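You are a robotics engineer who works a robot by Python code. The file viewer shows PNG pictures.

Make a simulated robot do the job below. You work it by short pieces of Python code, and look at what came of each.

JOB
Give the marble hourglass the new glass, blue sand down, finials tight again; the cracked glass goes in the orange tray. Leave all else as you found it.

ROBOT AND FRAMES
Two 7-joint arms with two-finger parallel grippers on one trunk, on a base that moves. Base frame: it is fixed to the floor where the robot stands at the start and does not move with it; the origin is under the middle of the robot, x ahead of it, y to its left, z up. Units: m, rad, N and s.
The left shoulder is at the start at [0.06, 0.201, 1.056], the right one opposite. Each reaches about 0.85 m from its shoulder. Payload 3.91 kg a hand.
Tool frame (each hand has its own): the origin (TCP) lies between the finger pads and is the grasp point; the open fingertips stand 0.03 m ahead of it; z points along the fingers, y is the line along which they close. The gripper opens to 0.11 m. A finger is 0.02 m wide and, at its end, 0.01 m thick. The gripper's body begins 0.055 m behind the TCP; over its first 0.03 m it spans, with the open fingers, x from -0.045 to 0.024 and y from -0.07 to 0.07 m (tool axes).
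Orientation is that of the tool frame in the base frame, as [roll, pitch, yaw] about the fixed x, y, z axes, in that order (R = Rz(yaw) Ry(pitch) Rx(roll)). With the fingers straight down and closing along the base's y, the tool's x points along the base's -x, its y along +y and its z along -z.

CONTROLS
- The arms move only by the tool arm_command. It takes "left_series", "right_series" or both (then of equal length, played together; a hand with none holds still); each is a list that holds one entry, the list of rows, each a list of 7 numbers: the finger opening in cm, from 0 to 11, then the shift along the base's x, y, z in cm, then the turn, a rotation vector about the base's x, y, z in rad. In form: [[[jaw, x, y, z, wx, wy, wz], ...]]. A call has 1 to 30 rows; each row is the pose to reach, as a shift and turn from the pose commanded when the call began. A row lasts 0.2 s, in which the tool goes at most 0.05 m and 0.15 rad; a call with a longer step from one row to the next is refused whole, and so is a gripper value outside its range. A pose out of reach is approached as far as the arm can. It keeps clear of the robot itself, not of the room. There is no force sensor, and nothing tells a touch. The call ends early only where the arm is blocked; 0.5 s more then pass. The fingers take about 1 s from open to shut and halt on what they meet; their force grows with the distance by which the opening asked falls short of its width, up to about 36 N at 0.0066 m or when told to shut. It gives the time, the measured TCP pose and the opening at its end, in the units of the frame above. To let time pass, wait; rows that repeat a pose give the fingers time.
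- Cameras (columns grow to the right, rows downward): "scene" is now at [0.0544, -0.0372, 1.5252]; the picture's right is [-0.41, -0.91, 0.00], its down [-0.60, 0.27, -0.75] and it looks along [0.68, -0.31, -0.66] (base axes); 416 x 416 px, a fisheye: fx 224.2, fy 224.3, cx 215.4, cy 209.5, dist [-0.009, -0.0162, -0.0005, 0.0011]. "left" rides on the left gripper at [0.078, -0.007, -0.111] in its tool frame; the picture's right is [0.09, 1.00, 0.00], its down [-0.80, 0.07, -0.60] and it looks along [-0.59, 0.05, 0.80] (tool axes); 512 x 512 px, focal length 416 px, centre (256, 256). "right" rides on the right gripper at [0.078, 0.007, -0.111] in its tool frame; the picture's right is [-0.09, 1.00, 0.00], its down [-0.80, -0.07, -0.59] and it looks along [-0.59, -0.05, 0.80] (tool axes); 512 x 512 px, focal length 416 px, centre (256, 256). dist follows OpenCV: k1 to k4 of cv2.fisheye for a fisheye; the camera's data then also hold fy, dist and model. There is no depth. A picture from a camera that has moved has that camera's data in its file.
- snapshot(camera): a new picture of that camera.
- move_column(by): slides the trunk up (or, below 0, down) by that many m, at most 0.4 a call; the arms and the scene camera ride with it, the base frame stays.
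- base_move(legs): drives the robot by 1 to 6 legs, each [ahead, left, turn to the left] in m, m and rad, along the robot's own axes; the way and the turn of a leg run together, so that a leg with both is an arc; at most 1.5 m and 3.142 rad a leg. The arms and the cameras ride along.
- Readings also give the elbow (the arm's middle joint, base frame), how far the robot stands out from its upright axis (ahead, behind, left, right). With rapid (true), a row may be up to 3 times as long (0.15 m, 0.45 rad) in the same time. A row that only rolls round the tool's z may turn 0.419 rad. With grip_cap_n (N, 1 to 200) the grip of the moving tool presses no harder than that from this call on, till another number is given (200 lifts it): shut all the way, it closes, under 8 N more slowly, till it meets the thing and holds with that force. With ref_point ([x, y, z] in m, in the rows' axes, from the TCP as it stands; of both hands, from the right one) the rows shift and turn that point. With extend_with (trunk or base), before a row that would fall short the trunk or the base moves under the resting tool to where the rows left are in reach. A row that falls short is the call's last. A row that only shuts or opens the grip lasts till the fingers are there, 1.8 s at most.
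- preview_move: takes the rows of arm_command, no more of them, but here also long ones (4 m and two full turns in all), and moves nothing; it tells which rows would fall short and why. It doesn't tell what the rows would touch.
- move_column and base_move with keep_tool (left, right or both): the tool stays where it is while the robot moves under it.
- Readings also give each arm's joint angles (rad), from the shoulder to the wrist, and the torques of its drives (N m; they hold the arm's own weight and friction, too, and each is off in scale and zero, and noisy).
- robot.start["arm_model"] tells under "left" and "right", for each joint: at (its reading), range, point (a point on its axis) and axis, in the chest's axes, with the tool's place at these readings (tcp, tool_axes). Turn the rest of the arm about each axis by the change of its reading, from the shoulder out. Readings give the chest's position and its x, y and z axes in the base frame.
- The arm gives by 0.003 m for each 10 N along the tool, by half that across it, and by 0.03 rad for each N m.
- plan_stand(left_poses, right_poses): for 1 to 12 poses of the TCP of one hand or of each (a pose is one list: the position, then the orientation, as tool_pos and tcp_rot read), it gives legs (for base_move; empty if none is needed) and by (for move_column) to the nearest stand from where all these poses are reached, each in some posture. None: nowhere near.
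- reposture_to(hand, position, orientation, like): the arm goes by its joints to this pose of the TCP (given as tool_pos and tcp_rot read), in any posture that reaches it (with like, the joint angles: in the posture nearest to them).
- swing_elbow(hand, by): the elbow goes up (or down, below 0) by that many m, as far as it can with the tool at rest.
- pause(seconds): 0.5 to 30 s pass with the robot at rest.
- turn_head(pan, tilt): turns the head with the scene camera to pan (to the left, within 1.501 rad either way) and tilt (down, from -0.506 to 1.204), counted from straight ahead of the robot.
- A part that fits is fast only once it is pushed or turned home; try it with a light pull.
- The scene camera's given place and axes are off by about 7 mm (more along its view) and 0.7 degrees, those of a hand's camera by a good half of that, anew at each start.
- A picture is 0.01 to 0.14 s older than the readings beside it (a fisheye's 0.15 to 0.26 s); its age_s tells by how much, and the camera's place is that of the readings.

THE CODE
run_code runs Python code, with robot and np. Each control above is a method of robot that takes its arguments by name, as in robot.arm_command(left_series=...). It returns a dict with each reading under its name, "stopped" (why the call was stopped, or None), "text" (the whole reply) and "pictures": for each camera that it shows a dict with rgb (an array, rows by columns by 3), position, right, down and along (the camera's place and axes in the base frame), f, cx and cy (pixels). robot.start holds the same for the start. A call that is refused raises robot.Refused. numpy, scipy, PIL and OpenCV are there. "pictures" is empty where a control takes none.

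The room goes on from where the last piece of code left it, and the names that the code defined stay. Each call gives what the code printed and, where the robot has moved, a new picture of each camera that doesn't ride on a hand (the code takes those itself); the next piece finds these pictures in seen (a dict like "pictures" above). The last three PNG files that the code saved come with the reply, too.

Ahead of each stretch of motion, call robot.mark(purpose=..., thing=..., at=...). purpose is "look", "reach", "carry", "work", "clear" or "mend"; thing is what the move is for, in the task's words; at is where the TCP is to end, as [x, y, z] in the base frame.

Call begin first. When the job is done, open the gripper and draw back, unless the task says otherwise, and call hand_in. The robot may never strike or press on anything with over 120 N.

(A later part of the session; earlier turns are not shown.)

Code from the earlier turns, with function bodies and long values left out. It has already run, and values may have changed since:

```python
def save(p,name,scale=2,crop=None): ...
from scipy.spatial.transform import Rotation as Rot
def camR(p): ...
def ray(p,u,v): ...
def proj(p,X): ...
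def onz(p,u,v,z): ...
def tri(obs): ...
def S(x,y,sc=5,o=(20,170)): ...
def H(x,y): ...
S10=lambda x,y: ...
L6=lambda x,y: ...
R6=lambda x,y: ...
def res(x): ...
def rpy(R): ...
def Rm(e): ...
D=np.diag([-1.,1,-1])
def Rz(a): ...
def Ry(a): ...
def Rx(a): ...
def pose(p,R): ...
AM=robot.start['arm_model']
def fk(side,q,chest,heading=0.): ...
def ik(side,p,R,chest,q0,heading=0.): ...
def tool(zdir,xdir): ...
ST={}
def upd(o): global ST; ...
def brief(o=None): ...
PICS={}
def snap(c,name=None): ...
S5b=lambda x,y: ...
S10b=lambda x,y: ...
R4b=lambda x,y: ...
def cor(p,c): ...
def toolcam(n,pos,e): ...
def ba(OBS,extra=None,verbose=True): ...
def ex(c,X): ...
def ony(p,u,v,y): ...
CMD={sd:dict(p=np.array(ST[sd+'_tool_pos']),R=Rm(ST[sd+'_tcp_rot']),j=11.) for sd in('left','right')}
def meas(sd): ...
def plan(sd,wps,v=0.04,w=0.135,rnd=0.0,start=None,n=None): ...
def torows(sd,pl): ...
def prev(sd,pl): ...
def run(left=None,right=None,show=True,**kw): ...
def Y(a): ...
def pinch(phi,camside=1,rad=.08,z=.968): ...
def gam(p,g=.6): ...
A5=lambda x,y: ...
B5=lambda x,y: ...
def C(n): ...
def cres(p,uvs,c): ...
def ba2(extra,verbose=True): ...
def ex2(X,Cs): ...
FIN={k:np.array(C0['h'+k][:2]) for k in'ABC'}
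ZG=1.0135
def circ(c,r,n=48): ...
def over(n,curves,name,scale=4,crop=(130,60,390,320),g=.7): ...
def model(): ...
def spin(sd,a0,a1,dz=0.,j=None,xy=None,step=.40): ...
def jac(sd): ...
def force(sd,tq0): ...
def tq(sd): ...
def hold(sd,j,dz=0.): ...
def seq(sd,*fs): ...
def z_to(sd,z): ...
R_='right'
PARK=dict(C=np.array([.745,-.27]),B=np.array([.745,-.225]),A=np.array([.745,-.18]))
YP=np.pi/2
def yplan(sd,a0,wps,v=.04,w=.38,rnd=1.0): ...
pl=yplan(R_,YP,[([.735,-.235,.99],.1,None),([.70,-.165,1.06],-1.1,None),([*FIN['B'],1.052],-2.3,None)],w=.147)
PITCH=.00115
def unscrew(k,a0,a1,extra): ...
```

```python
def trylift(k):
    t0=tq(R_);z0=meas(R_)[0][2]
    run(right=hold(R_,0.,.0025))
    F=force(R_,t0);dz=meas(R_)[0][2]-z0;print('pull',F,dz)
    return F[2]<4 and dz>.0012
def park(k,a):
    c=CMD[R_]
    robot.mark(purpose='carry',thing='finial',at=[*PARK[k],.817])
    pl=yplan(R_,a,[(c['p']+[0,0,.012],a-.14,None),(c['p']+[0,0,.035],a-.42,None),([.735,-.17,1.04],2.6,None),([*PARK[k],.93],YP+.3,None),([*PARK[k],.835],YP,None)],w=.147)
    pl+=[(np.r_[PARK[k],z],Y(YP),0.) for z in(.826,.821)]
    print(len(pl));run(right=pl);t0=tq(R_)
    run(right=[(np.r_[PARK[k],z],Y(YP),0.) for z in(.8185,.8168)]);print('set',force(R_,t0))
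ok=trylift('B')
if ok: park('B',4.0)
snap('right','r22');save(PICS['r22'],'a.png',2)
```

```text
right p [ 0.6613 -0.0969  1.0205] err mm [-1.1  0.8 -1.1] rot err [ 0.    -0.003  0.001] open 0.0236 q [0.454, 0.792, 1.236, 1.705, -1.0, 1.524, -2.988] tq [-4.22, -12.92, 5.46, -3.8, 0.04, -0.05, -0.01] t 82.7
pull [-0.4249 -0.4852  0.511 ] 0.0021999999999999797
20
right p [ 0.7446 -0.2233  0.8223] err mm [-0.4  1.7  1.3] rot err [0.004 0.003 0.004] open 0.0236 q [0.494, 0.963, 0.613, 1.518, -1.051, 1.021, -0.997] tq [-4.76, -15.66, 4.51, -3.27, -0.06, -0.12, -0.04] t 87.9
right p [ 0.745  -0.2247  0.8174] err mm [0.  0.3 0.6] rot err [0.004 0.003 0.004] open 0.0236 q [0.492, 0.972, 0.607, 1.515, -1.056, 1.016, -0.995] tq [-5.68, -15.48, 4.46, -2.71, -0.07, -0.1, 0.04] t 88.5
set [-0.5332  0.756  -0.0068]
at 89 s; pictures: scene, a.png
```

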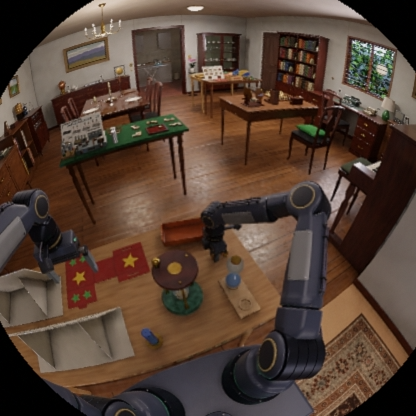

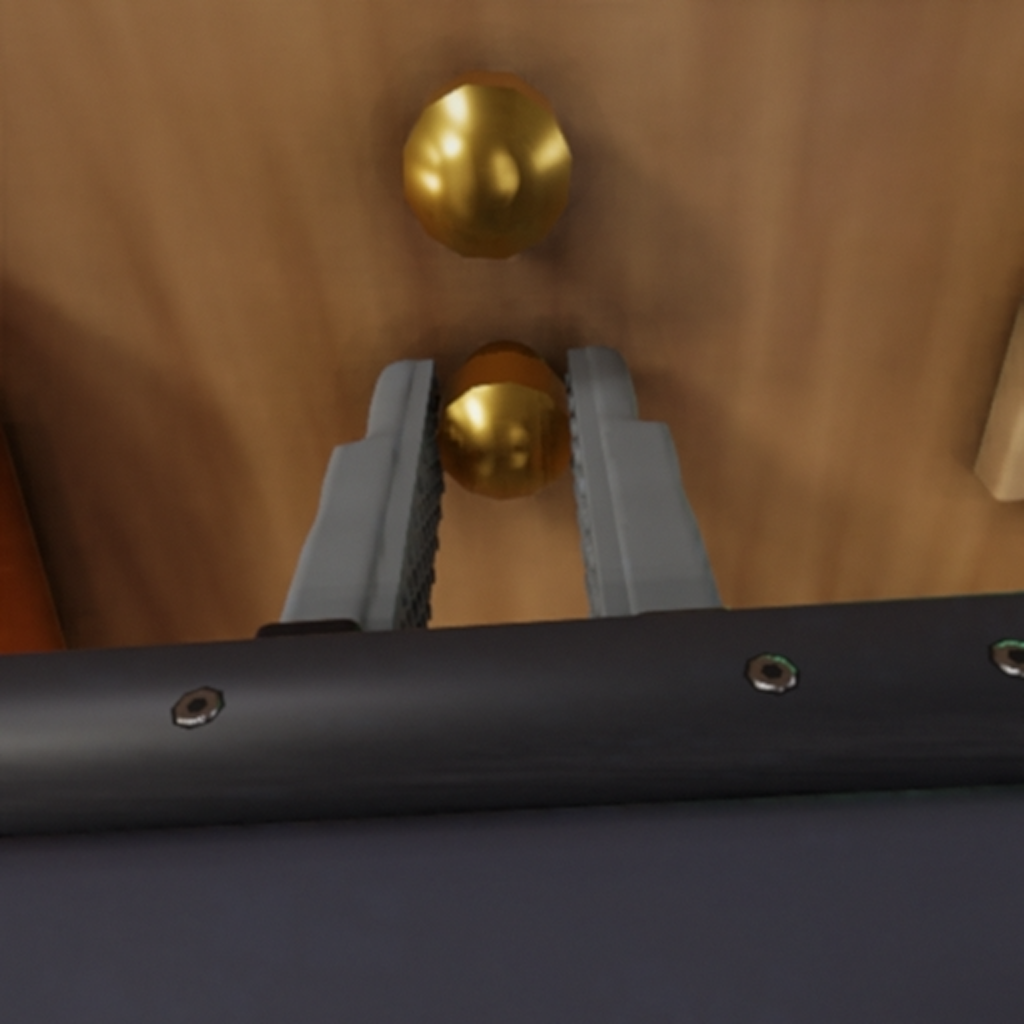

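```python
t0=tq(R_)
run(right=hold(R_,0.,-.0013));print(force(R_,t0))
robot.mark(purpose='clear',thing='far right finial',at=[*PARK['B'],.87])
run(right=hold(R_,4.0),show=False)
robot.mark(purpose='reach',thing='far left finial',at=[*FIN['A'],ZG])
pl=yplan(R_,YP,[([*PARK['B'],.85],YP-.13,None),([.738,-.21,.99],.4,None),([.71,-.14,1.062],-.7,None),([*FIN['A'],1.052],-2.15,None)],w=.147,v=.035);print(len(pl))
run(right=pl)
snap('right','r23');over('r23',model(),'a.png',3,(0,0,412,330))
```

```text
right p [ 0.7447 -0.2244  0.817 ] err mm [-0.3  0.6  1.5] rot err [0.004 0.002 0.005] open 0.0236 q [0.492, 0.972, 0.606, 1.518, -1.058, 1.012, -0.993] tq [-4.26, -15.38, 3.87, -2.13, 0.04, 0.09, 0.03] t 88.9
[-1.3979 -0.917  -0.7955]
27
right p [ 0.6634 -0.0032  1.0506] err mm [ 0.1  2.  -1.4] rot err [-0.002 -0.001  0.005] open 0.0396 q [-0.442, 0.564, 0.164, 1.529, -0.407, 1.272, 2.894] tq [-3.63, -11.9, 2.29, -5.87, -0.02, -0.13, 0.03] t 96.2
at 96 s; pictures: scene, a.png
```

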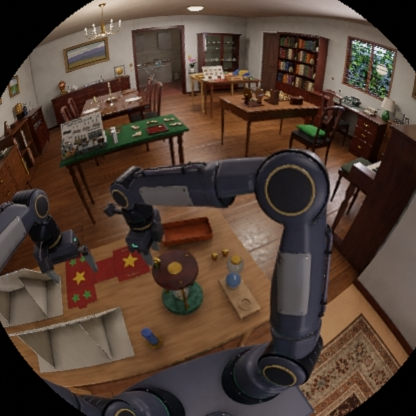

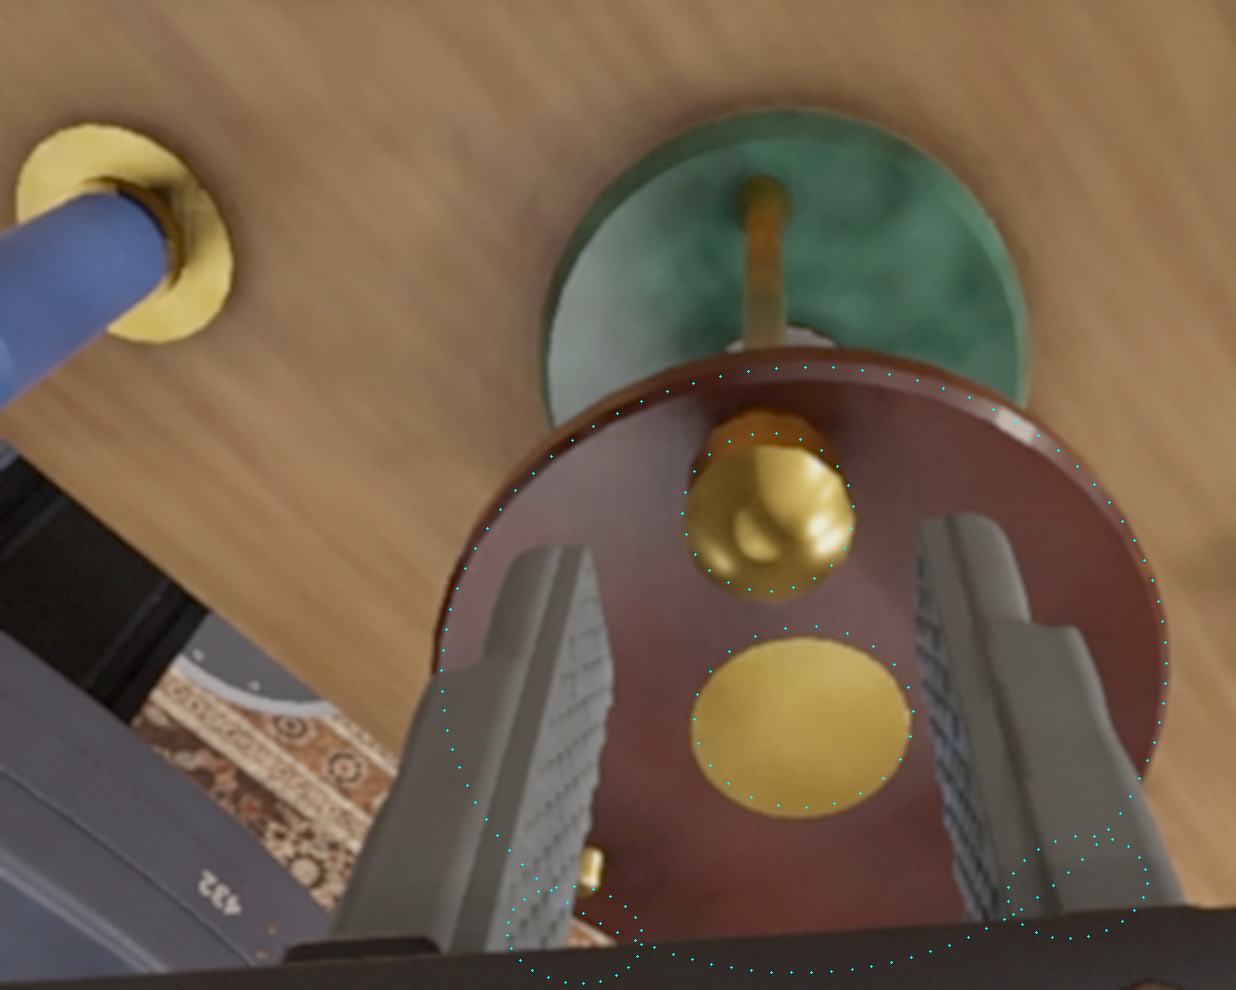

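```python
run(right=yplan(R_,-2.15,[([*FIN['A'],ZG],-2.17,3.8)],v=.018,w=.14))
snap('right','r24');over('r24',model(),'b.png',3,(0,0,412,330))
prev(R_,spin(R_,-2.17,4.3))
```

```text
right p [ 0.6628 -0.0059  1.0135] err mm [-0.5 -0.7  0. ] rot err [ 0.006  0.    -0.001] open 0.0386 q [-0.428, 0.602, 0.136, 1.597, -0.415, 1.155, 2.923] tq [-3.89, -11.33, 2.29, -6.05, 0.05, 0.01, -0.03] t 97.7
every row is in reach
at 98 s; pictures: scene, b.png
```

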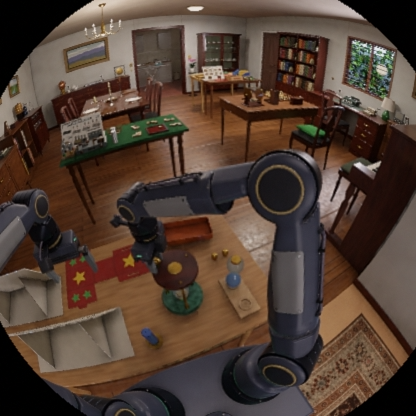

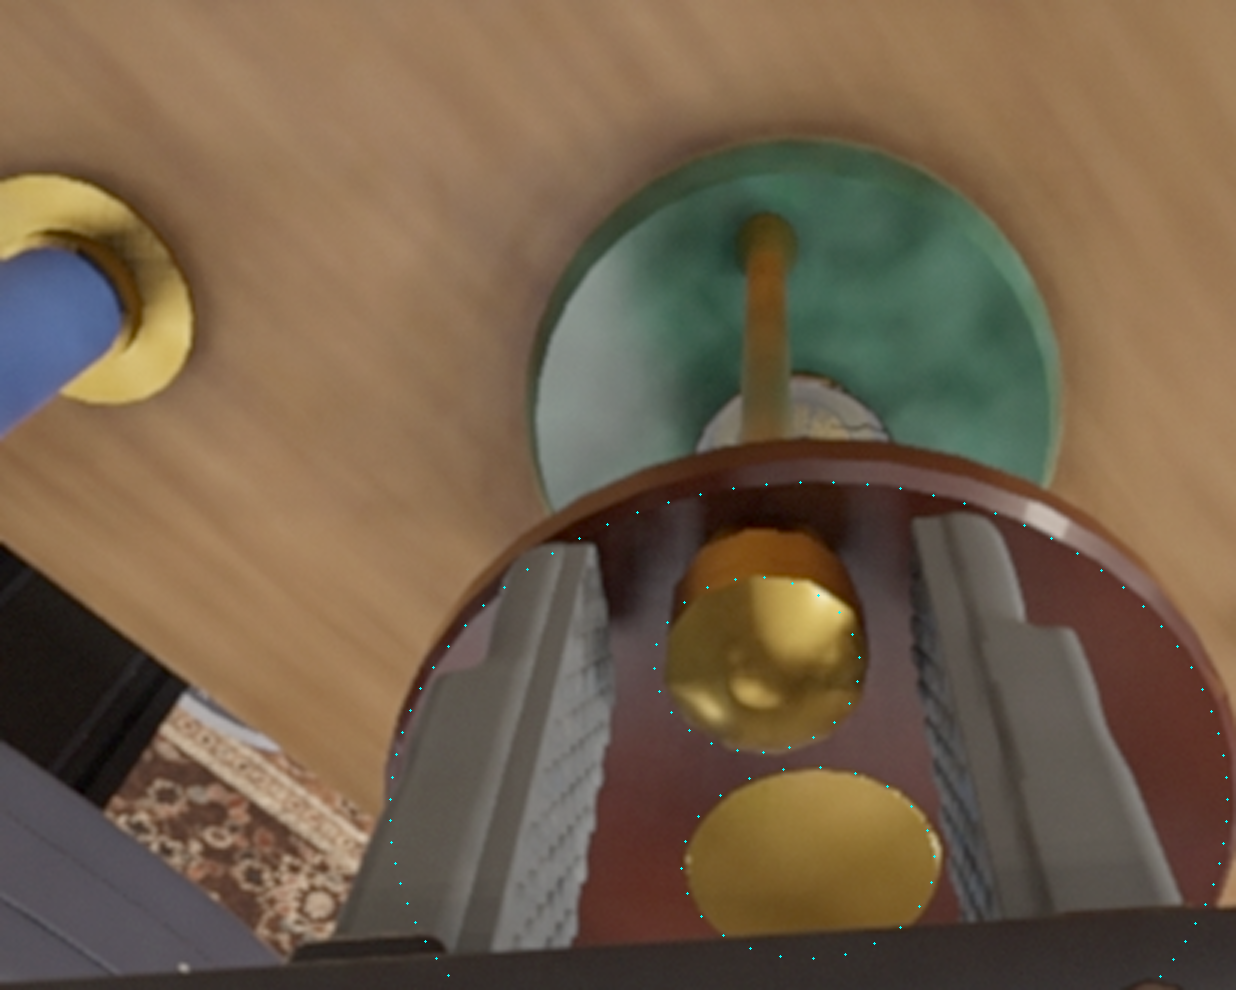

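```python
FIN['A']=FIN['A']+[.0008,-.001]
robot.mark(purpose='work',thing='far left finial',at=[*FIN['A'],ZG+.004])
run(right=[(np.r_[FIN['A'],ZG],Y(-2.17),3.4)],show=False)
unscrew('A',-2.17,4.11,.2)
snap('right','r25');over('r25',model(),'b.png',3,(0,0,412,330))
ok=trylift('A')
```

```text
right p [ 0.6624 -0.0052  1.015 ] err mm [-1.7  1.   0.3] rot err [-0.002 -0.003  0.005] open 0.0238 q [0.215, 1.021, 1.292, 1.593, -1.141, 1.644, -2.882] tq [-3.59, -13.22, 4.88, -3.32, -0.39, 0.26, -0.02] t 103.0
right p [ 0.6648 -0.0049  1.0151] err mm [ 0.7  1.3 -0.7] rot err [ 0.001 -0.     0.005] open 0.0237 q [0.218, 1.025, 1.295, 1.595, -1.143, 1.646, -2.878] tq [-4.03, -13.18, 4.63, -3.37, -0.31, 0.26, -0.01] t 112.1
right p [ 0.6641 -0.0058  1.0177] err mm [ 0.   0.4 -1.4] rot err [ 0.006 -0.006 -0.005] open 0.0239 q [0.251, 1.367, 1.681, 1.6, -1.461, 2.005, -2.964] tq [-5.45, -14.54, 5.12, 0.0, 0.45, 0.37, 0.04] t 121.8
right p [ 0.6633 -0.0061  1.0209] err mm [-0.8  0.1 -0.8] rot err [ 0.003 -0.006 -0.007] open 0.0239 q [0.248, 1.36, 1.679, 1.595, -1.456, 2.007, -2.965] tq [-5.61, -15.11, 5.88, -0.76, 0.31, 0.16, 0.04] t 122.3
pull [1.5247 0.6498 2.2388] 0.0031999999999998696
at 122 s; pictures: scene, b.png
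```

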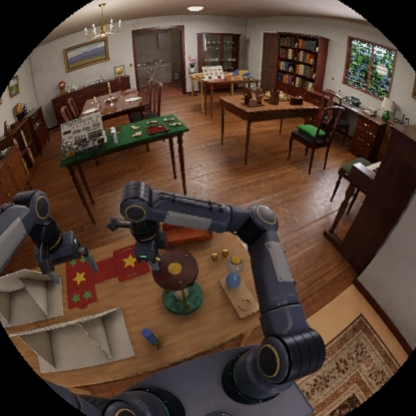

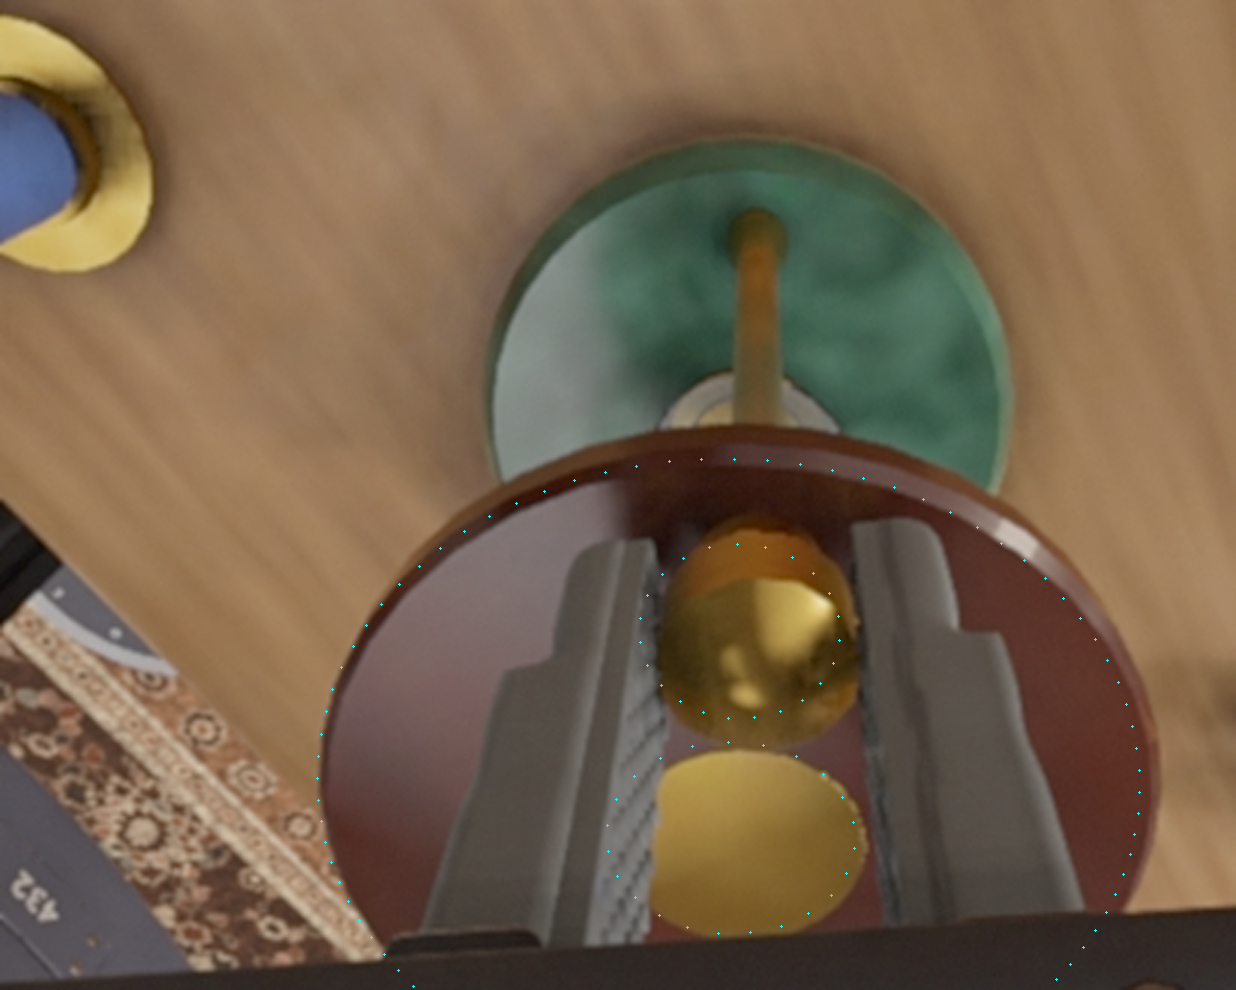

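```python
print(ST['right_elbow'],ST['chest position'])
c=CMD[R_];a=4.31
robot.mark(purpose='carry',thing='far left finial',at=[*PARK['A'],.817])
pl=yplan(R_,a,[(c['p']+[0,0,.010],a-.14,None),(c['p']+[0,0,.04],a-.55,None),([.71,-.10,1.06],2.8,None),([.745,-.175,1.02],2.0,None)],w=.147)
prev(R_,pl);run(right=pl);print(ST['right_elbow'])
snap('right','r26');over('r26',model(),'b.png',2,(0,0,512,512))
```

```text
[0.5839, -0.2797, 1.0989] [0.2176, 0.0201, 1.0609]
every row is in reach
right p [ 0.7458 -0.174   1.0207] err mm [0.8 1.  0.7] rot err [-0.005  0.006 -0.006] open 0.0239 q [0.469, 0.82, 1.084, 1.396, -1.012, 1.559, -1.328] tq [-5.28, -14.67, 5.18, -3.67, -0.02, -0.03, 0.03] t 126.7
[0.4814, -0.3659, 1.2337]
at 127 s; pictures: scene, b.png
```

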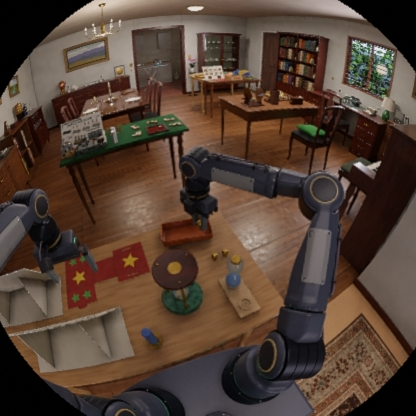

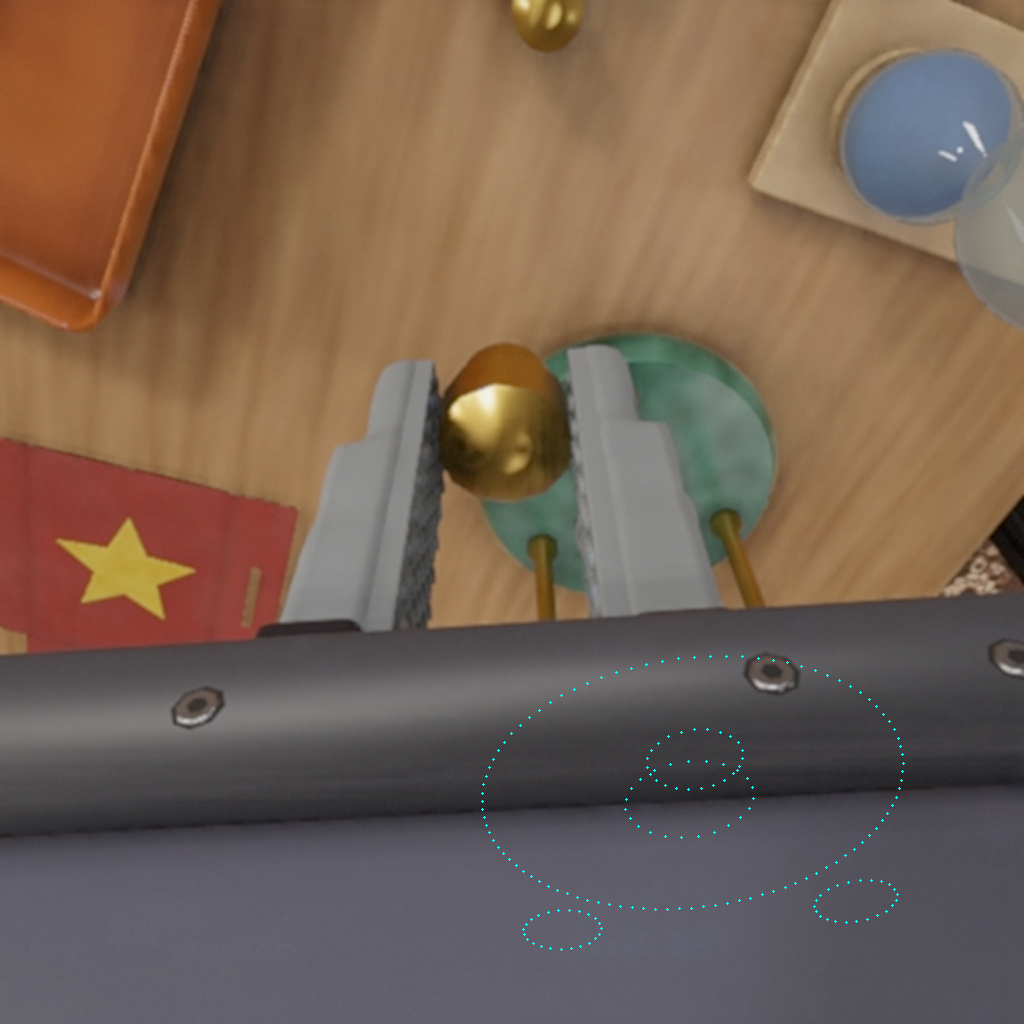

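```python
pl=yplan(R_,2.0,[([*PARK['A'],.91],YP+.05,None),([*PARK['A'],.835],YP,None)],w=.147)+[(np.r_[PARK['A'],z],Y(YP),0.) for z in(.826,.821)]
run(right=pl);t0=tq(R_);print(ST['right_elbow'])
run(right=[(np.r_[PARK['A'],z],Y(YP),0.) for z in(.818,.816)]);print('set',force(R_,t0))
snap('right','r27');save(PICS['r27'],'a.png',2)
```

```text
right p [ 0.7442 -0.1794  0.8209] err mm [-0.8  0.6 -0.1] rot err [ 0.001  0.005 -0.011] open 0.0239 q [0.52, 1.079, 0.817, 1.532, -1.236, 1.159, -0.803] tq [-5.0, -16.42, 5.49, -1.92, -0.06, -0.1, -0.05] t 128.8
[0.5182, -0.3723, 1.1568]
right p [ 0.7441 -0.18    0.8167] err mm [-0.9  0.   0.7] rot err [ 0.001  0.003 -0.011] open 0.0239 q [0.52, 1.086, 0.81, 1.534, -1.243, 1.15, -0.801] tq [-4.25, -15.39, 4.56, -1.55, -0.07, 0.13, -0.03] t 129.4
set [-0.7582 -0.6298 -2.5467]
at 129 s; pictures: scene, a.png
```

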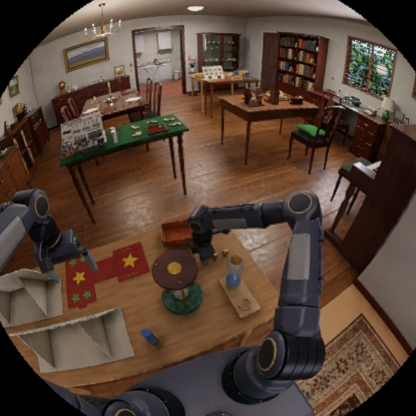

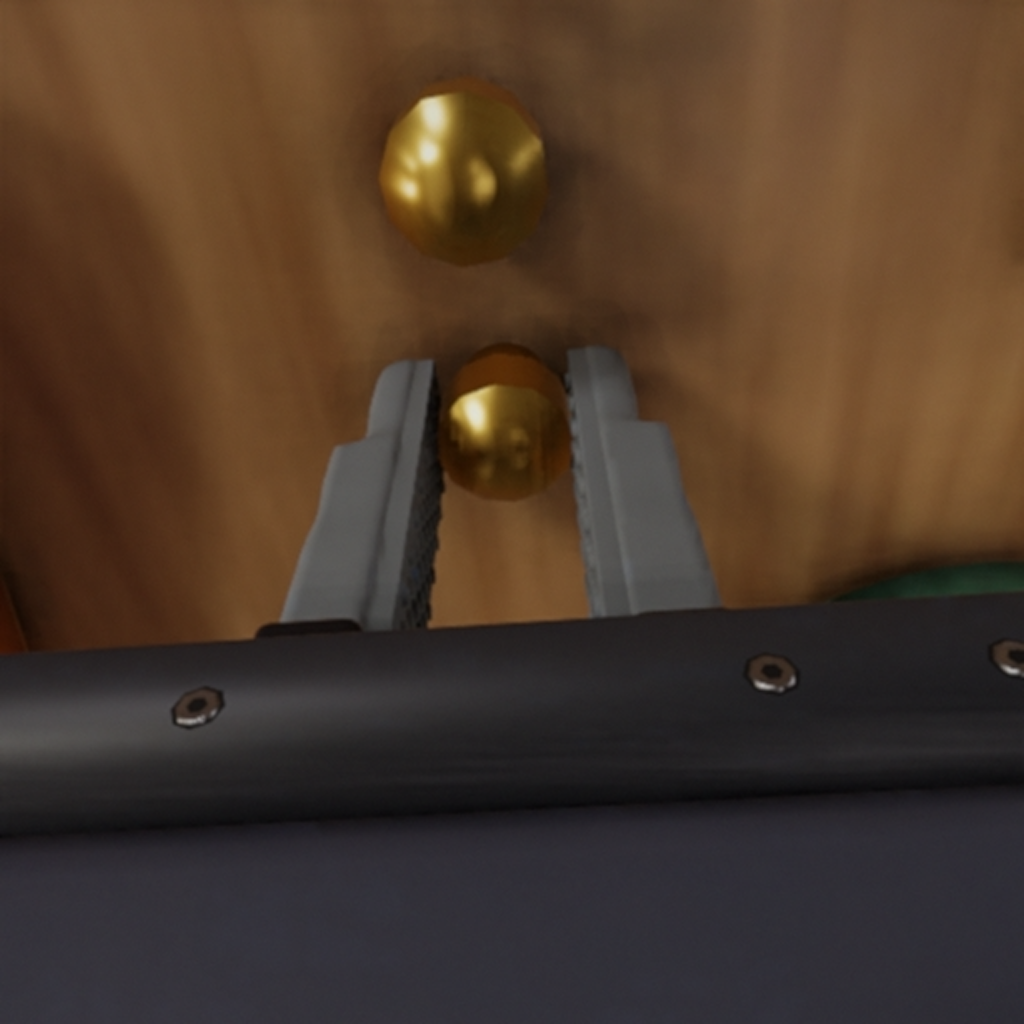

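```python
def xz(o1,o2):
    (a,d),(b,e)=o1,o2
    t=np.linalg.solve(np.array([[d[0],-e[0]],[d[2],-e[2]]]),[b[0]-a[0],b[2]-a[2]]);return a+d*t[0],b+e*t[1]
print(xz(ray(C('s0'),*S(150,440,6,(0,200))),ray(C('s1'),*S(200,550,6,(0,240)))))
print(xz(ray(C('s0'),*S(340,376,6,(0,200))),ray(C('s1'),*S(400,503,6,(0,240)))))
print(xz(ray(C('l0'),*H(442,618)),ray(C('s1'),*S(500,480,6,(0,240)))))
print(xz(ray(C('l0'),*H(692,577)),ray(C('s1'),*S(470,495,6,(0,240)))))
# housing size from the scene picture s1
for q in[(928,337),(892,290),(1145,205),(1100,262),(892,208)]:print(q,[ (onz(C('s1'),*S5b(*q),z)-[.5769,-.2221,1.0883]) for z in(1.143,1.19)])
print(ST['left_tool_pos'],ST['left_tcp_rot'],CMD['left']['p'])
save(PICS['s1'],'a.png',10,(205,185,285,265))
```

```text
(array([0.5185, 0.423 , 1.0412]), array([0.5185, 0.3908, 1.0412]))
(array([0.5237, 0.2837, 1.0411]), array([0.5237, 0.27  , 1.0411]))
(array([0.5205, 0.1787, 1.0478]), array([0.5205, 0.2149, 1.0478]))
(array([0.5445, 0.2598, 0.9943]), array([0.5445, 0.258 , 0.9943]))
(928, 337) [array([-0.0212,  0.0548,  0.0547]), array([-0.0564,  0.0741,  0.1017])]
(892, 290) [array([0.011 , 0.0573, 0.0547]), array([-0.0283,  0.0763,  0.1017])]
(1145, 205) [array([ 0.01  , -0.0829,  0.0547]), array([-0.0292, -0.0463,  0.1017])]
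(1100, 262) [array([-0.0141, -0.0399,  0.0547]), array([-0.0503, -0.0087,  0.1017])]
(892, 208) [array([0.0607, 0.034 , 0.0547]), array([0.0152, 0.0559, 0.1017])]
[0.6434, 0.2119, 1.0977] [3.141, -0.003, 3.141] [0.6444 0.2106 1.0997]
at 129 s; pictures: a.png
```

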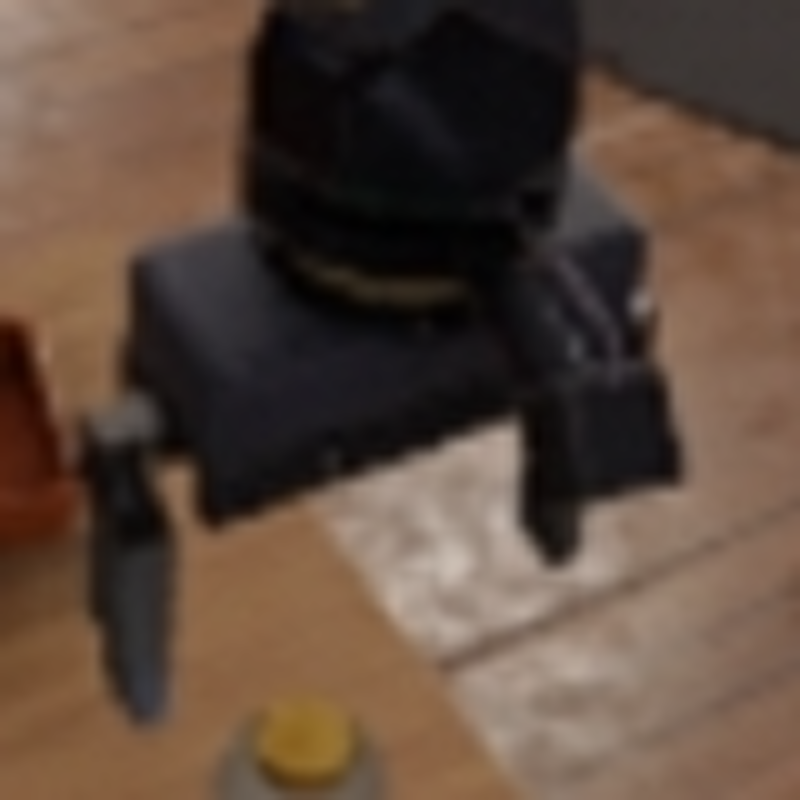

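```python
def chest():
    return np.array(ST['chest position']),np.array(ST['chest axes']).T
def fkc(side,q):
    cp,cR=chest();p,R,pts=fk(side,q,np.zeros(3));return cR@p+cp,cR@R,[cR@x+cp for x in pts]
def jacq(side,q):
    m=AM[side];R=np.eye(3);ax=[]
    for i in range(7):
        a=np.array(m['axis'][i]);a/=np.linalg.norm(a);ax.append(R@a);R=R@Rot.from_rotvec(a*(q[i]-m['at'][i])).as_matrix()
    p,Rt,pts=fkc(side,q);cR=chest()[1]
    return p,Rt,pts,np.array([np.r_[np.cross(cR@a,p-x),cR@a] for a,x in zip(ax,pts)]).T
def emu(side,q,pl,it=3):
    q=np.array(q,float);out=[];lo,hi=np.array(AM[side]['range']).T
    for P_,R_t,_ in pl:
        for k in range(it):
            p,Rt,pts,J=jacq(side,q);e=np.r_[P_-p,Rot.from_matrix(R_t@Rt.T).as_rotvec()]
            if k==0:e=e*.5
            dq=np.linalg.pinv(J)@e;bad=(q+dq>hi)|(q+dq<lo)
            if bad.any():
                J2=J.copy();J2[:,bad]=0;dq=np.linalg.pinv(J2,1e-3)@e
            q=np.clip(q+dq,lo,hi)
        p,Rt,pts=fkc(side,q);out.append((q.copy(),pts,np.linalg.norm(p-P_),Rot.from_matrix(R_t@Rt.T).magnitude()))
    return out
q=[-0.654,0.361,-0.143,1.932,-0.311,1.037,2.801]
print(emu('right',q,[(np.r_[FIN['C'],1.014],Y(a),0) for a in np.linspace(-2.1,3.75,40)])[-1][0],'obs [0.23, 0.55, 1.0, 1.929, -0.761, 1.276, -2.634]')
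q=[0.469,0.82,1.084,1.396,-1.012,1.559,-1.328]
print(emu('right',q,[(np.r_[PARK['A'],1.02-.2*u],Y(2-.43*u),0) for u in np.linspace(0,1,10)])[-1][0],'obs [0.52, 1.079, 0.817, 1.532, -1.236, 1.159, -0.803]')
```

```text
[ 0.1805  0.5069  0.9178  1.9213 -0.7094  1.2481 -2.6813] obs [0.23, 0.55, 1.0, 1.929, -0.761, 1.276, -2.634]
[ 0.5273  1.0815  0.8314  1.5271 -1.2433  1.1695 -0.8191] obs [0.52, 1.079, 0.817, 1.532, -1.236, 1.159, -0.803]
at 129 s; pictures: none, as the robot has not moved
```

```python
from scipy.spatial import cKDTree
def grid(o,a,b,n=30,m=30):
    u,v=np.meshgrid(np.linspace(0,1,n),np.linspace(0,1,m));return np.array(o)+u.reshape(-1,1)*np.array(a)+v.reshape(-1,1)*np.array(b)
def cyl(c,r,z0,z1,n=24,m=12): return np.vstack([circ([c[0],c[1],z],r,n) for z in np.linspace(z0,z1,m)])
card=np.vstack([grid([.677,.177,.782],[-.156,0,.265],[0,.42,0],50,60)]+[np.array([.5,y,.782])+u*np.array([.177,0,0])+v*np.array([.045,0,.212]) for y in(.255,.5) for u in np.linspace(0,1,20) for v in np.linspace(0,1-u,20)])
candle=cyl([.511,.0954],.0125,.78,.894)
posts=np.vstack([cyl(FIN[k],.0045,.8,.9655,12,40) for k in'ABC']+[cyl(FIN[k],.003,.9655,.987,12,6) for k in'ABC'])
newg=cyl([.606,-.2347],.025,.79,.956,24,30)
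chestp=np.array([[.405-1.0*(y-.02)**2,y,z] for y in np.linspace(-.2,.24,40) for z in(.85,.9)])
def segd(Pn,a,b):
    d=b-a;t=np.clip((Pn-a)@d/(d@d),0,1);return np.linalg.norm(Pn-a-t[:,None]*d,axis=1).min()
def boxd(L,lo,hi): return np.linalg.norm(np.maximum(np.maximum(np.array(lo)-L,L-np.array(hi)),0),axis=1).min()
def handd(Pn,p,R,j):
    L=(Pn-p)@R;h=j/200
    return dict(fing=min(boxd(L*[1,s_,1],lo,hi) for s_ in(1,-1) for lo,hi in(([-.01,h,0],[.01,h+.011,.03]),([-.011,h,-.055],[.011,h+.018,0]))),
      body=boxd(L,[-.045,-max(.058,h+.018),-.105],[.028,max(.058,h+.018),-.055]),cam=boxd(L,[.02,-.025,-.145],[.1,.025,-.09]),wr=segd(L,np.array([0,0,-.105]),np.array([0,0,-.205]))-.04)
def clear(side,q0,pl,obs,verbose=True):
    E=emu(side,q0,pl);res={}
    lo,hi=np.array(AM[side]['range']).T
    for i,((q,pts,e,a),(p,R,j)) in enumerate(zip(E,pl)):
        for n,Pn in obs.items():
            d=handd(Pn,p,R,j);d['fore']=min(segd(Pn,pts[3],pts[5]),segd(Pn,pts[1],pts[3]))-.045
            k=min(d,key=d.get)
            if n not in res or d[k]<res[n][0]:res[n]=(round(d[k],3),k,i)
    m=min((np.minimum(q-lo,hi-q).min().round(2),int(np.minimum(q-lo,hi-q).argmin())+1,i) for i,(q,_,_,_) in enumerate(E))
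    if verbose:print(res,'jm',m,'err',round(max(e for _,_,e,_ in E),4),'n',len(pl),'q',E[-1][0].round(2),'elbow',E[-1][1][3].round(3))
    return res,m,E
ZP=.9715
def ppose(phi,rad,z,pitch=0.,cs=1,yaw=0.):
    p,R=pinch(np.radians(phi),cs,rad,z);u=np.array([np.cos(np.radians(phi)),np.sin(np.radians(phi)),0])
    return p,Rz(np.radians(yaw))@Rot.from_rotvec(np.cross([0,0,1],u)*-np.radians(pitch)).as_matrix()@R
print(ppose(130,.1,1,25)[1])
ql=ST['left_joint angles'];obsL=dict(card=card,candle=candle,posts=posts,chest=chestp)
for cs in(1,-1):
  for ph in(126,130,134,138):
    print(cs,ph,end=' ')
    pl=plan('left',[(*ppose(ph,.10,1.07,45,cs),7),(*ppose(ph,.11,1.0,12,cs),6),(*ppose(ph,.098,ZP+.003,0,cs),5),(*ppose(ph,.066,ZP,0,cs),4)],w=.147,rnd=1.)
    clear('left',ql,pl,obsL)
```

```text
[[-0.766  -0.2717  0.5826]
 [-0.6428  0.3237 -0.6943]
 [-0.     -0.9063 -0.4226]]
1 126 {'card': (np.float64(-0.02), 'fore', 13), 'candle': (np.float64(0.021), 'body', 13), 'posts': (np.float64(0.028), 'fing', 13), 'chest': (np.float64(0.052), 'cam', 12)} jm (np.float64(0.07), 4, 10) err 0.0123 n 14 q [ 0.1   0.9   0.22  2.44  2.35  1.3  -2.06] elbow [0.542 0.319 1.237]
1 130 {'card': (np.float64(-0.033), 'fore', 14), 'candle': (np.float64(0.021), 'body', 14), 'posts': (np.float64(0.026), 'fing', 14), 'chest': (np.float64(0.049), 'cam', 13)} jm (np.float64(0.03), 4, 11) err 0.0081 n 15 q [ 0.6   1.21  0.77  2.48 -0.61 -1.03  0.5 ] elbow [0.537 0.431 1.099]
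1 134 {'card': (np.float64(0.036), 'wr', 11), 'candle': (np.float64(0.021), 'body', 14), 'posts': (np.float64(0.023), 'fing', 14), 'chest': (np.float64(0.043), 'fore', 13)} jm (np.float64(0.0), 1, 9) err 0.2342 n 15 q [ 2.25 -1.13  2.54  2.5   2.86  1.85 -1.41] elbow [0.471 0.049 1.268]
1 138 {'card': (np.float64(-0.034), 'fore', 14), 'candle': (np.float64(0.021), 'body', 14), 'posts': (np.float64(0.021), 'fing', 14), 'chest': (np.float64(0.035), 'fore', 13)} jm (np.float64(0.0), 3, 9) err 0.0615 n 15 q [ 0.36  1.22  0.66  2.52 -0.47 -1.4   0.51] elbow [0.574 0.367 1.12 ]
-1 126 {'card': (np.float64(-0.028), 'fore', 24), 'candle': (np.float64(0.021), 'body', 24), 'posts': (np.float64(0.028), 'fing', 24), 'chest': (np.float64(0.067), 'fore', 23)} jm (np.float64(0.07), 4, 21) err 0.0218 n 25 q [ 0.65  1.17  0.78  2.44 -0.71 -0.9  -2.54] elbow [0.524 0.444 1.109]
-1 130 {'card': (np.float64(-0.035), 'fore', 24), 'candle': (np.float64(0.021), 'body', 24), 'posts': (np.float64(0.026), 'fing', 24), 'chest': (np.float64(0.053), 'fore', 23)} jm (np.float64(0.03), 4, 21) err 0.0024 n 25 q [ 0.63  1.24  0.81  2.48 -0.6  -1.   -2.69] elbow [0.534 0.438 1.086]
-1 134 {'card': (np.float64(-0.042), 'fore', 23), 'candle': (np.float64(0.021), 'body', 23), 'posts': (np.float64(0.023), 'fing', 23), 'chest': (np.float64(0.047), 'fore', 23)} jm (np.float64(0.0), 1, 21) err 0.3388 n 24 q [ 0.56  1.28  0.79  2.51 -0.52 -1.16 -2.75] elbow [0.55  0.418 1.082]
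-1 138 {'card': (np.float64(0.0), 'cam', 19), 'candle': (np.float64(0.021), 'body', 23), 'posts': (np.float64(0.021), 'fing', 23), 'chest': (np.float64(0.035), 'fore', 21)} jm (np.float64(0.0), 2, 21) err 0.1198 n 24 q [ 1.16  2.06  1.5   2.54 -2.75  0.85 -1.05] elbow [0.391 0.425 0.808]
at 129 s; pictures: none, as the robot has not moved
```

```python
_chest=chest
CH=[None]
def chest():
    if CH[0] is None: return _chest()
    x,y,h=CH[0];return np.array([x+.015*np.cos(h),y+.015*np.sin(h),1.059]),Rz(h)@Ry(.0149)
def emu_base(side,q,stand,p,R):
    for u in np.linspace(0,1,12):
        CH[0]=np.array([.2014,.0192,0])*(1-u)+np.array(stand)*u
        q=emu(side,q,[(p,R,0)])[-1][0]
    return q
for stand in[(.15,-.02,.436),(.15,.02,.436),(.14,0,.52),(.16,0,.35)]:
  q=emu_base('left',ST['left_joint angles'],stand,CMD['left']['p'],CMD['left']['R']);print(stand,q.round(2))
  for cs in(1,-1):
   for ph in(130,138):
    print(cs,ph,end=' ')
    pl=plan('left',[(*ppose(ph,.10,1.08,45,cs),7),(*ppose(ph,.11,1.0,12,cs),6),(*ppose(ph,.098,ZP+.003,0,cs),5),(*ppose(ph,.066,ZP,0,cs),4)],w=.147,rnd=1.)
    clear('left',q,pl,dict(card=card,candle=candle,posts=posts))
CH[0]=None
```

```text
(0.15, -0.02, 0.436) [-0.47  0.79  0.14  0.99 -0.4   1.55  0.18]
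1 130 {'card': (np.float64(0.019), 'wr', 11), 'candle': (np.float64(0.021), 'body', 14), 'posts': (np.float64(0.026), 'fing', 14)} jm (np.float64(0.44), 2, 14) err 0.0001 n 15 q [ 0.47  1.62  1.11  2.03 -0.38 -0.32  0.13] elbow [0.345 0.446 0.984]
1 138 {'card': (np.float64(0.049), 'body', 9), 'candle': (np.float64(0.021), 'body', 14), 'posts': (np.float64(0.021), 'fing', 14)} jm (np.float64(0.4), 4, 11) err 0.0 n 15 q [ 0.11  1.25  0.7   2.11 -0.62 -0.85  0.78] elbow [0.393 0.392 1.137]
-1 130 {'card': (np.float64(0.0), 'cam', 21), 'candle': (np.float64(0.021), 'body', 24), 'posts': (np.float64(0.026), 'fing', 24)} jm (np.float64(0.49), 4, 21) err 0.0 n 25 q [ 0.05  1.15  0.57  2.03 -0.94 -0.79 -1.97] elbow [0.386 0.381 1.175]
-1 138 {'card': (np.float64(0.0), 'cam', 20), 'candle': (np.float64(0.021), 'body', 23), 'posts': (np.float64(0.021), 'fing', 23)} jm (np.float64(0.4), 4, 20) err 0.0004 n 24 q [-0.63  1.04 -0.11  2.11 -0.59 -1.31 -1.64] elbow [0.39  0.201 1.272]
(0.15, 0.02, 0.436) [-0.53  0.82  0.15  0.99 -0.4   1.55  0.26]
1 130 {'card': (np.float64(0.019), 'wr', 11), 'candle': (np.float64(0.021), 'body', 14), 'posts': (np.float64(0.026), 'fing', 14)} jm (np.float64(0.51), 4, 11) err 0.0 n 15 q [ 0.25  1.49  0.96  2.01 -0.59 -0.51  0.51] elbow [0.39  0.451 1.046]
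1 138 {'card': (np.float64(0.047), 'fore', 14), 'candle': (np.float64(0.021), 'body', 14), 'posts': (np.float64(0.021), 'fing', 14)} jm (np.float64(0.43), 4, 11) err 0.0 n 15 q [-0.3   1.14  0.39  2.08 -0.53 -1.09  1.07] elbow [0.415 0.326 1.214]
-1 130 {'card': (np.float64(0.0), 'cam', 21), 'candle': (np.float64(0.021), 'body', 24), 'posts': (np.float64(0.026), 'fing', 24)} jm (np.float64(0.49), 6, 0) err 0.0001 n 25 q [-0.36  1.08  0.23  2.01 -0.79 -1.05 -1.79] elbow [0.406 0.314 1.235]
-1 138 {'card': (np.float64(0.0), 'cam', 20), 'candle': (np.float64(0.021), 'body', 23), 'posts': (np.float64(0.021), 'fing', 23)} jm (np.float64(0.43), 4, 20) err 0.0184 n 24 q [-1.    1.13 -0.37  2.08 -0.39 -1.41 -1.42] elbow [0.365 0.13  1.276]
(0.14, 0, 0.52) [-0.57  0.93  0.17  0.82 -0.41  1.62  0.18]
1 130 {'card': (np.float64(0.019), 'wr', 11), 'candle': (np.float64(0.021), 'body', 14), 'posts': (np.float64(0.026), 'fing', 14)} jm (np.float64(0.43), 2, 14) err 0.0 n 15 q [ 0.29  1.63  1.07  1.93 -0.49 -0.32  0.3 ] elbow [0.343 0.444 1.   ]
1 138 {'card': (np.float64(0.049), 'body', 9), 'candle': (np.float64(0.021), 'body', 14), 'posts': (np.float64(0.021), 'fing', 14)} jm (np.float64(0.45), 6, 0) err 0.0 n 15 q [-0.09  1.27  0.64  2.   -0.62 -0.85  0.89] elbow [0.381 0.378 1.153]
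-1 130 {'card': (np.float64(0.0), 'cam', 21), 'candle': (np.float64(0.021), 'body', 24), 'posts': (np.float64(0.026), 'fing', 24)} jm (np.float64(0.43), 6, 0) err 0.0 n 25 q [-0.18  1.17  0.47  1.93 -0.92 -0.83 -1.85] elbow [0.375 0.359 1.192]
-1 138 {'card': (np.float64(0.0), 'cam', 20), 'candle': (np.float64(0.021), 'body', 23), 'posts': (np.float64(0.021), 'fing', 23)} jm (np.float64(0.43), 6, 0) err 0.0006 n 24 q [-0.81  1.1  -0.17  2.   -0.54 -1.28 -1.54] elbow [0.362 0.183 1.27 ]
(0.16, 0, 0.35) [-0.43  0.68  0.12  1.15 -0.38  1.5   0.25]
1 130 {'card': (np.float64(0.019), 'wr', 11), 'candle': (np.float64(0.021), 'body', 14), 'posts': (np.float64(0.026), 'fing', 14)} jm (np.float64(0.4), 4, 11) err 0.0001 n 15 q [ 0.46  1.51  1.02  2.12 -0.5  -0.49  0.31] elbow [0.392 0.458 1.017]
1 138 {'card': (np.float64(0.041), 'fore', 14), 'candle': (np.float64(0.021), 'body', 14), 'posts': (np.float64(0.021), 'fing', 14)} jm (np.float64(0.32), 4, 11) err 0.0 n 15 q [-0.13  1.1   0.42  2.19 -0.56 -1.13  1.  ] elbow [0.436 0.333 1.209]
-1 130 {'card': (np.float64(0.0), 'cam', 21), 'candle': (np.float64(0.021), 'body', 24), 'posts': (np.float64(0.026), 'fing', 24)} jm (np.float64(0.4), 4, 21) err 0.0 n 25 q [-0.09  1.05  0.37  2.12 -0.82 -1.   -1.94] elbow [0.426 0.346 1.217]
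-1 138 {'card': (np.float64(0.0), 'cam', 20), 'candle': (np.float64(0.021), 'body', 23), 'posts': (np.float64(0.021), 'fing', 23)} jm (np.float64(0.32), 4, 20) err 0.0065 n 24 q [-0.82  1.06 -0.31  2.19 -0.45 -1.46 -1.54] elbow [0.401 0.147 1.281]
at 129 s; pictures: none, as the robot has not moved
```

```python
stand=(.15,0.,.436)
pw=np.array([.715,-.19,1.03])
pl=yplan(R_,YP,[([*PARK['A'],.85],YP-.08,None),([.74,-.185,.97],.8,7),(pw,.35,7)],w=.147)
q=emu(R_,ST['right_joint angles'],pl)[-1][0];q=emu_base(R_,q,stand,pw,Y(.35));print(q,fkc(R_,q)[2][3])
for n,p,R in[('glass',[.628,-.051,.957],Ry(-.35)@D),('up',[.628,-.051,1.13],Ry(-.35)@D),('tray',[.895,-.24,.825],Rz(-np.pi/2-.25)@Ry(.96)@D),('rack',[.606,-.235,.97],D),('A',[*FIN['A'],1.014],D)]:
    qq,e,a=ik(R_,np.array(p),R,chest()[0],q,stand[2]);print(n,qq.round(2),round(e,4),round(a,3))
CH[0]=None
robot.mark(purpose='clear',thing='far left finial',at=list(pw))
run(right=hold(R_,4.0),show=False)
pl=yplan(R_,YP,[([*PARK['A'],.85],YP-.08,None),([.74,-.185,.97],.8,7),(pw,.35,7)],w=.147)
run(right=pl)
snap('right','r28');save(PICS['r28'],'a.png',2)
```

```text
[ 1.0088  0.318   0.8305  1.6023 -0.5997  1.2797  0.0344] [ 0.4379 -0.302   1.3246]
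glass [ 0.67  0.3   0.83  2.22 -1.17  0.81  1.38] 0.0 0.0
up [ 0.87 -0.1   1.05  1.88 -0.5   1.12  0.75] 0.0 0.0
tray [ 1.09  1.26  0.77  0.64 -0.02  1.27  1.33] 0.0 0.0
rack [ 1.21  0.05  0.67  2.05 -0.42  0.91  0.13] 0.0 0.0
A [ 0.49  0.46  0.77  1.72 -0.69  1.26  0.96] 0.0 0.0
right p [ 0.7137 -0.1889  1.03  ] err mm [-1.3  1.1  0. ] rot err [ 0.002  0.005 -0.008] open 0.0698 q [0.456, 0.62, 0.89, 1.515, -0.81, 1.419, 0.236] tq [-3.96, -13.73, 4.7, -4.36, 0.08, -0.12, -0.03] t 132.9
at 133 s; pictures: scene, a.png
```

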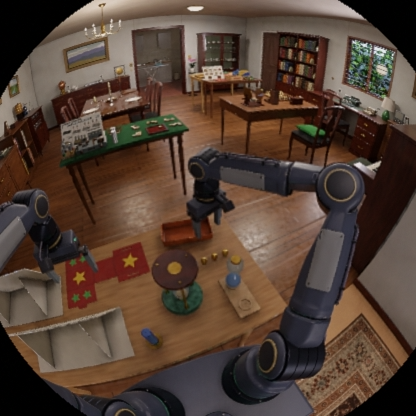

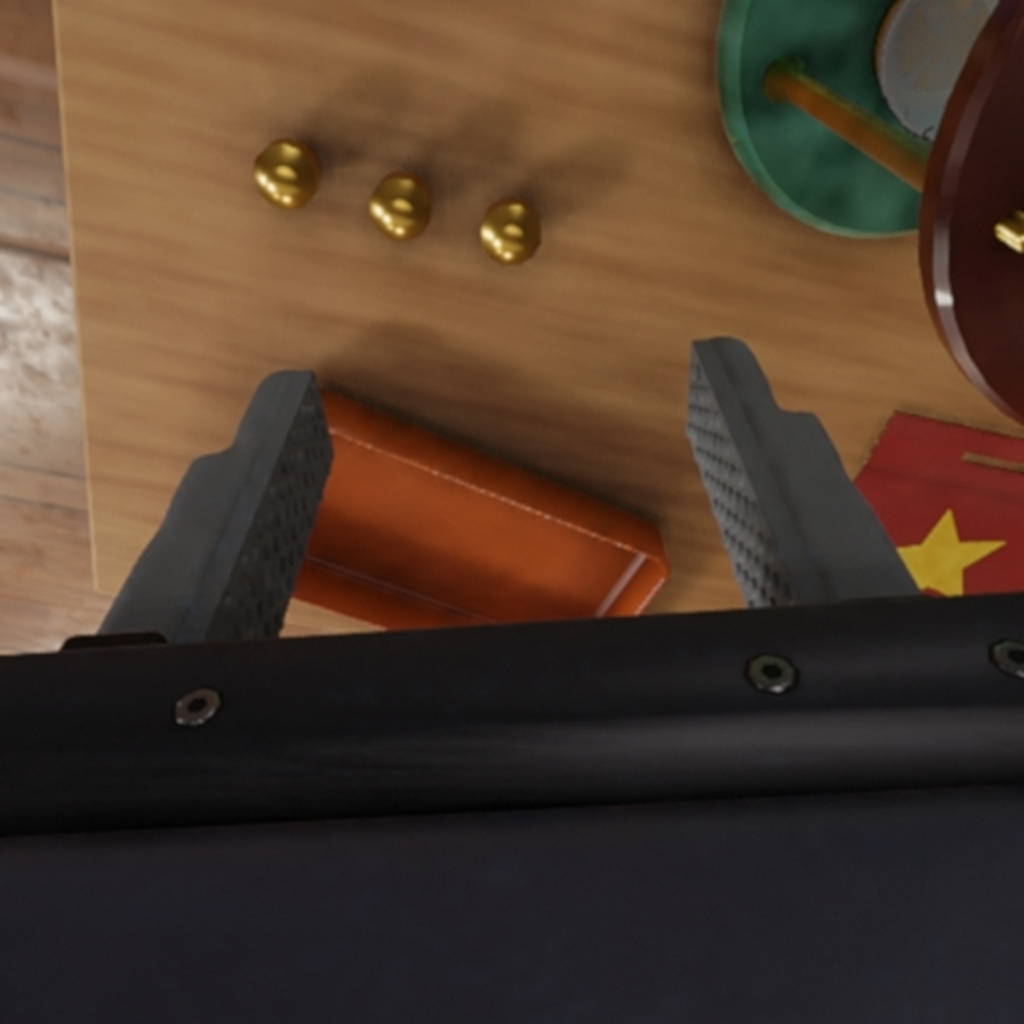

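```python
robot.mark(purpose='reach',thing='top plate',at=list(ppose(137,.066,ZP)[0]))
before={sd:meas(sd) for sd in('left','right')}
o=upd(robot.base_move(legs=[[-.0548,-.0075,.436]],keep_tool='both'));print(o['text'])
for sd in before: print(sd,meas(sd)[0]-CMD[sd]['p'],Rot.from_matrix(meas(sd)[1]@CMD[sd]['R'].T).as_rotvec())
snap('scene','s2');snap('right','r29');snap('left','l2')
save(PICS['s2'],'a.png',4,(100,140,400,400));save(PICS['r29'],'b.png',2)
```

```text
clock: 137.0
left_tool_pos: [0.6446, 0.2101, 1.0984]
left_tcp_rot: [3.14, -0.003, 3.139]
left_opening: 0.11
left_joint angles: [-0.503, 0.792, 0.133, 1.023, -0.389, 1.531, 0.222]
left_joint torques: [-8.07, -15.4, 4.89, -5.69, -0.18, -0.11, 0.01]
left_elbow: [0.3241, 0.2731, 1.3181]
right_tool_pos: [0.7137, -0.1895, 1.0287]
right_tcp_rot: [3.136, -0.002, -2.8]
right_opening: 0.0698
right_joint angles: [1.035, 0.319, 0.857, 1.618, -0.606, 1.274, 0.047]
right_joint torques: [-2.82, -11.69, 3.29, -5.45, -0.02, -0.04, 0.02]
right_elbow: [0.4204, -0.3097, 1.329]
trunk travel left (down, up): [-0.5, 0.09]
robot x, y, heading: [0.1508, 0.002, 0.435]
stands out: [0.59, 0.286, 0.295, 0.469]
chest position: [0.1642, 0.0062, 1.0569]
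chest axes: [[0.907, 0.4208, -0.015], [-0.4209, 0.9071, 0.0012], [0.0141, 0.0052, 0.9999]]
head pan, tilt: [-0.422, 0.721]
left [ 0.0002 -0.0005 -0.0013] [ 0.001 -0.    -0.002]
right [-0.0013  0.0005 -0.0013] [ 0.0046  0.0038 -0.0084]
at 137 s; pictures: scene, a.png, b.png
```

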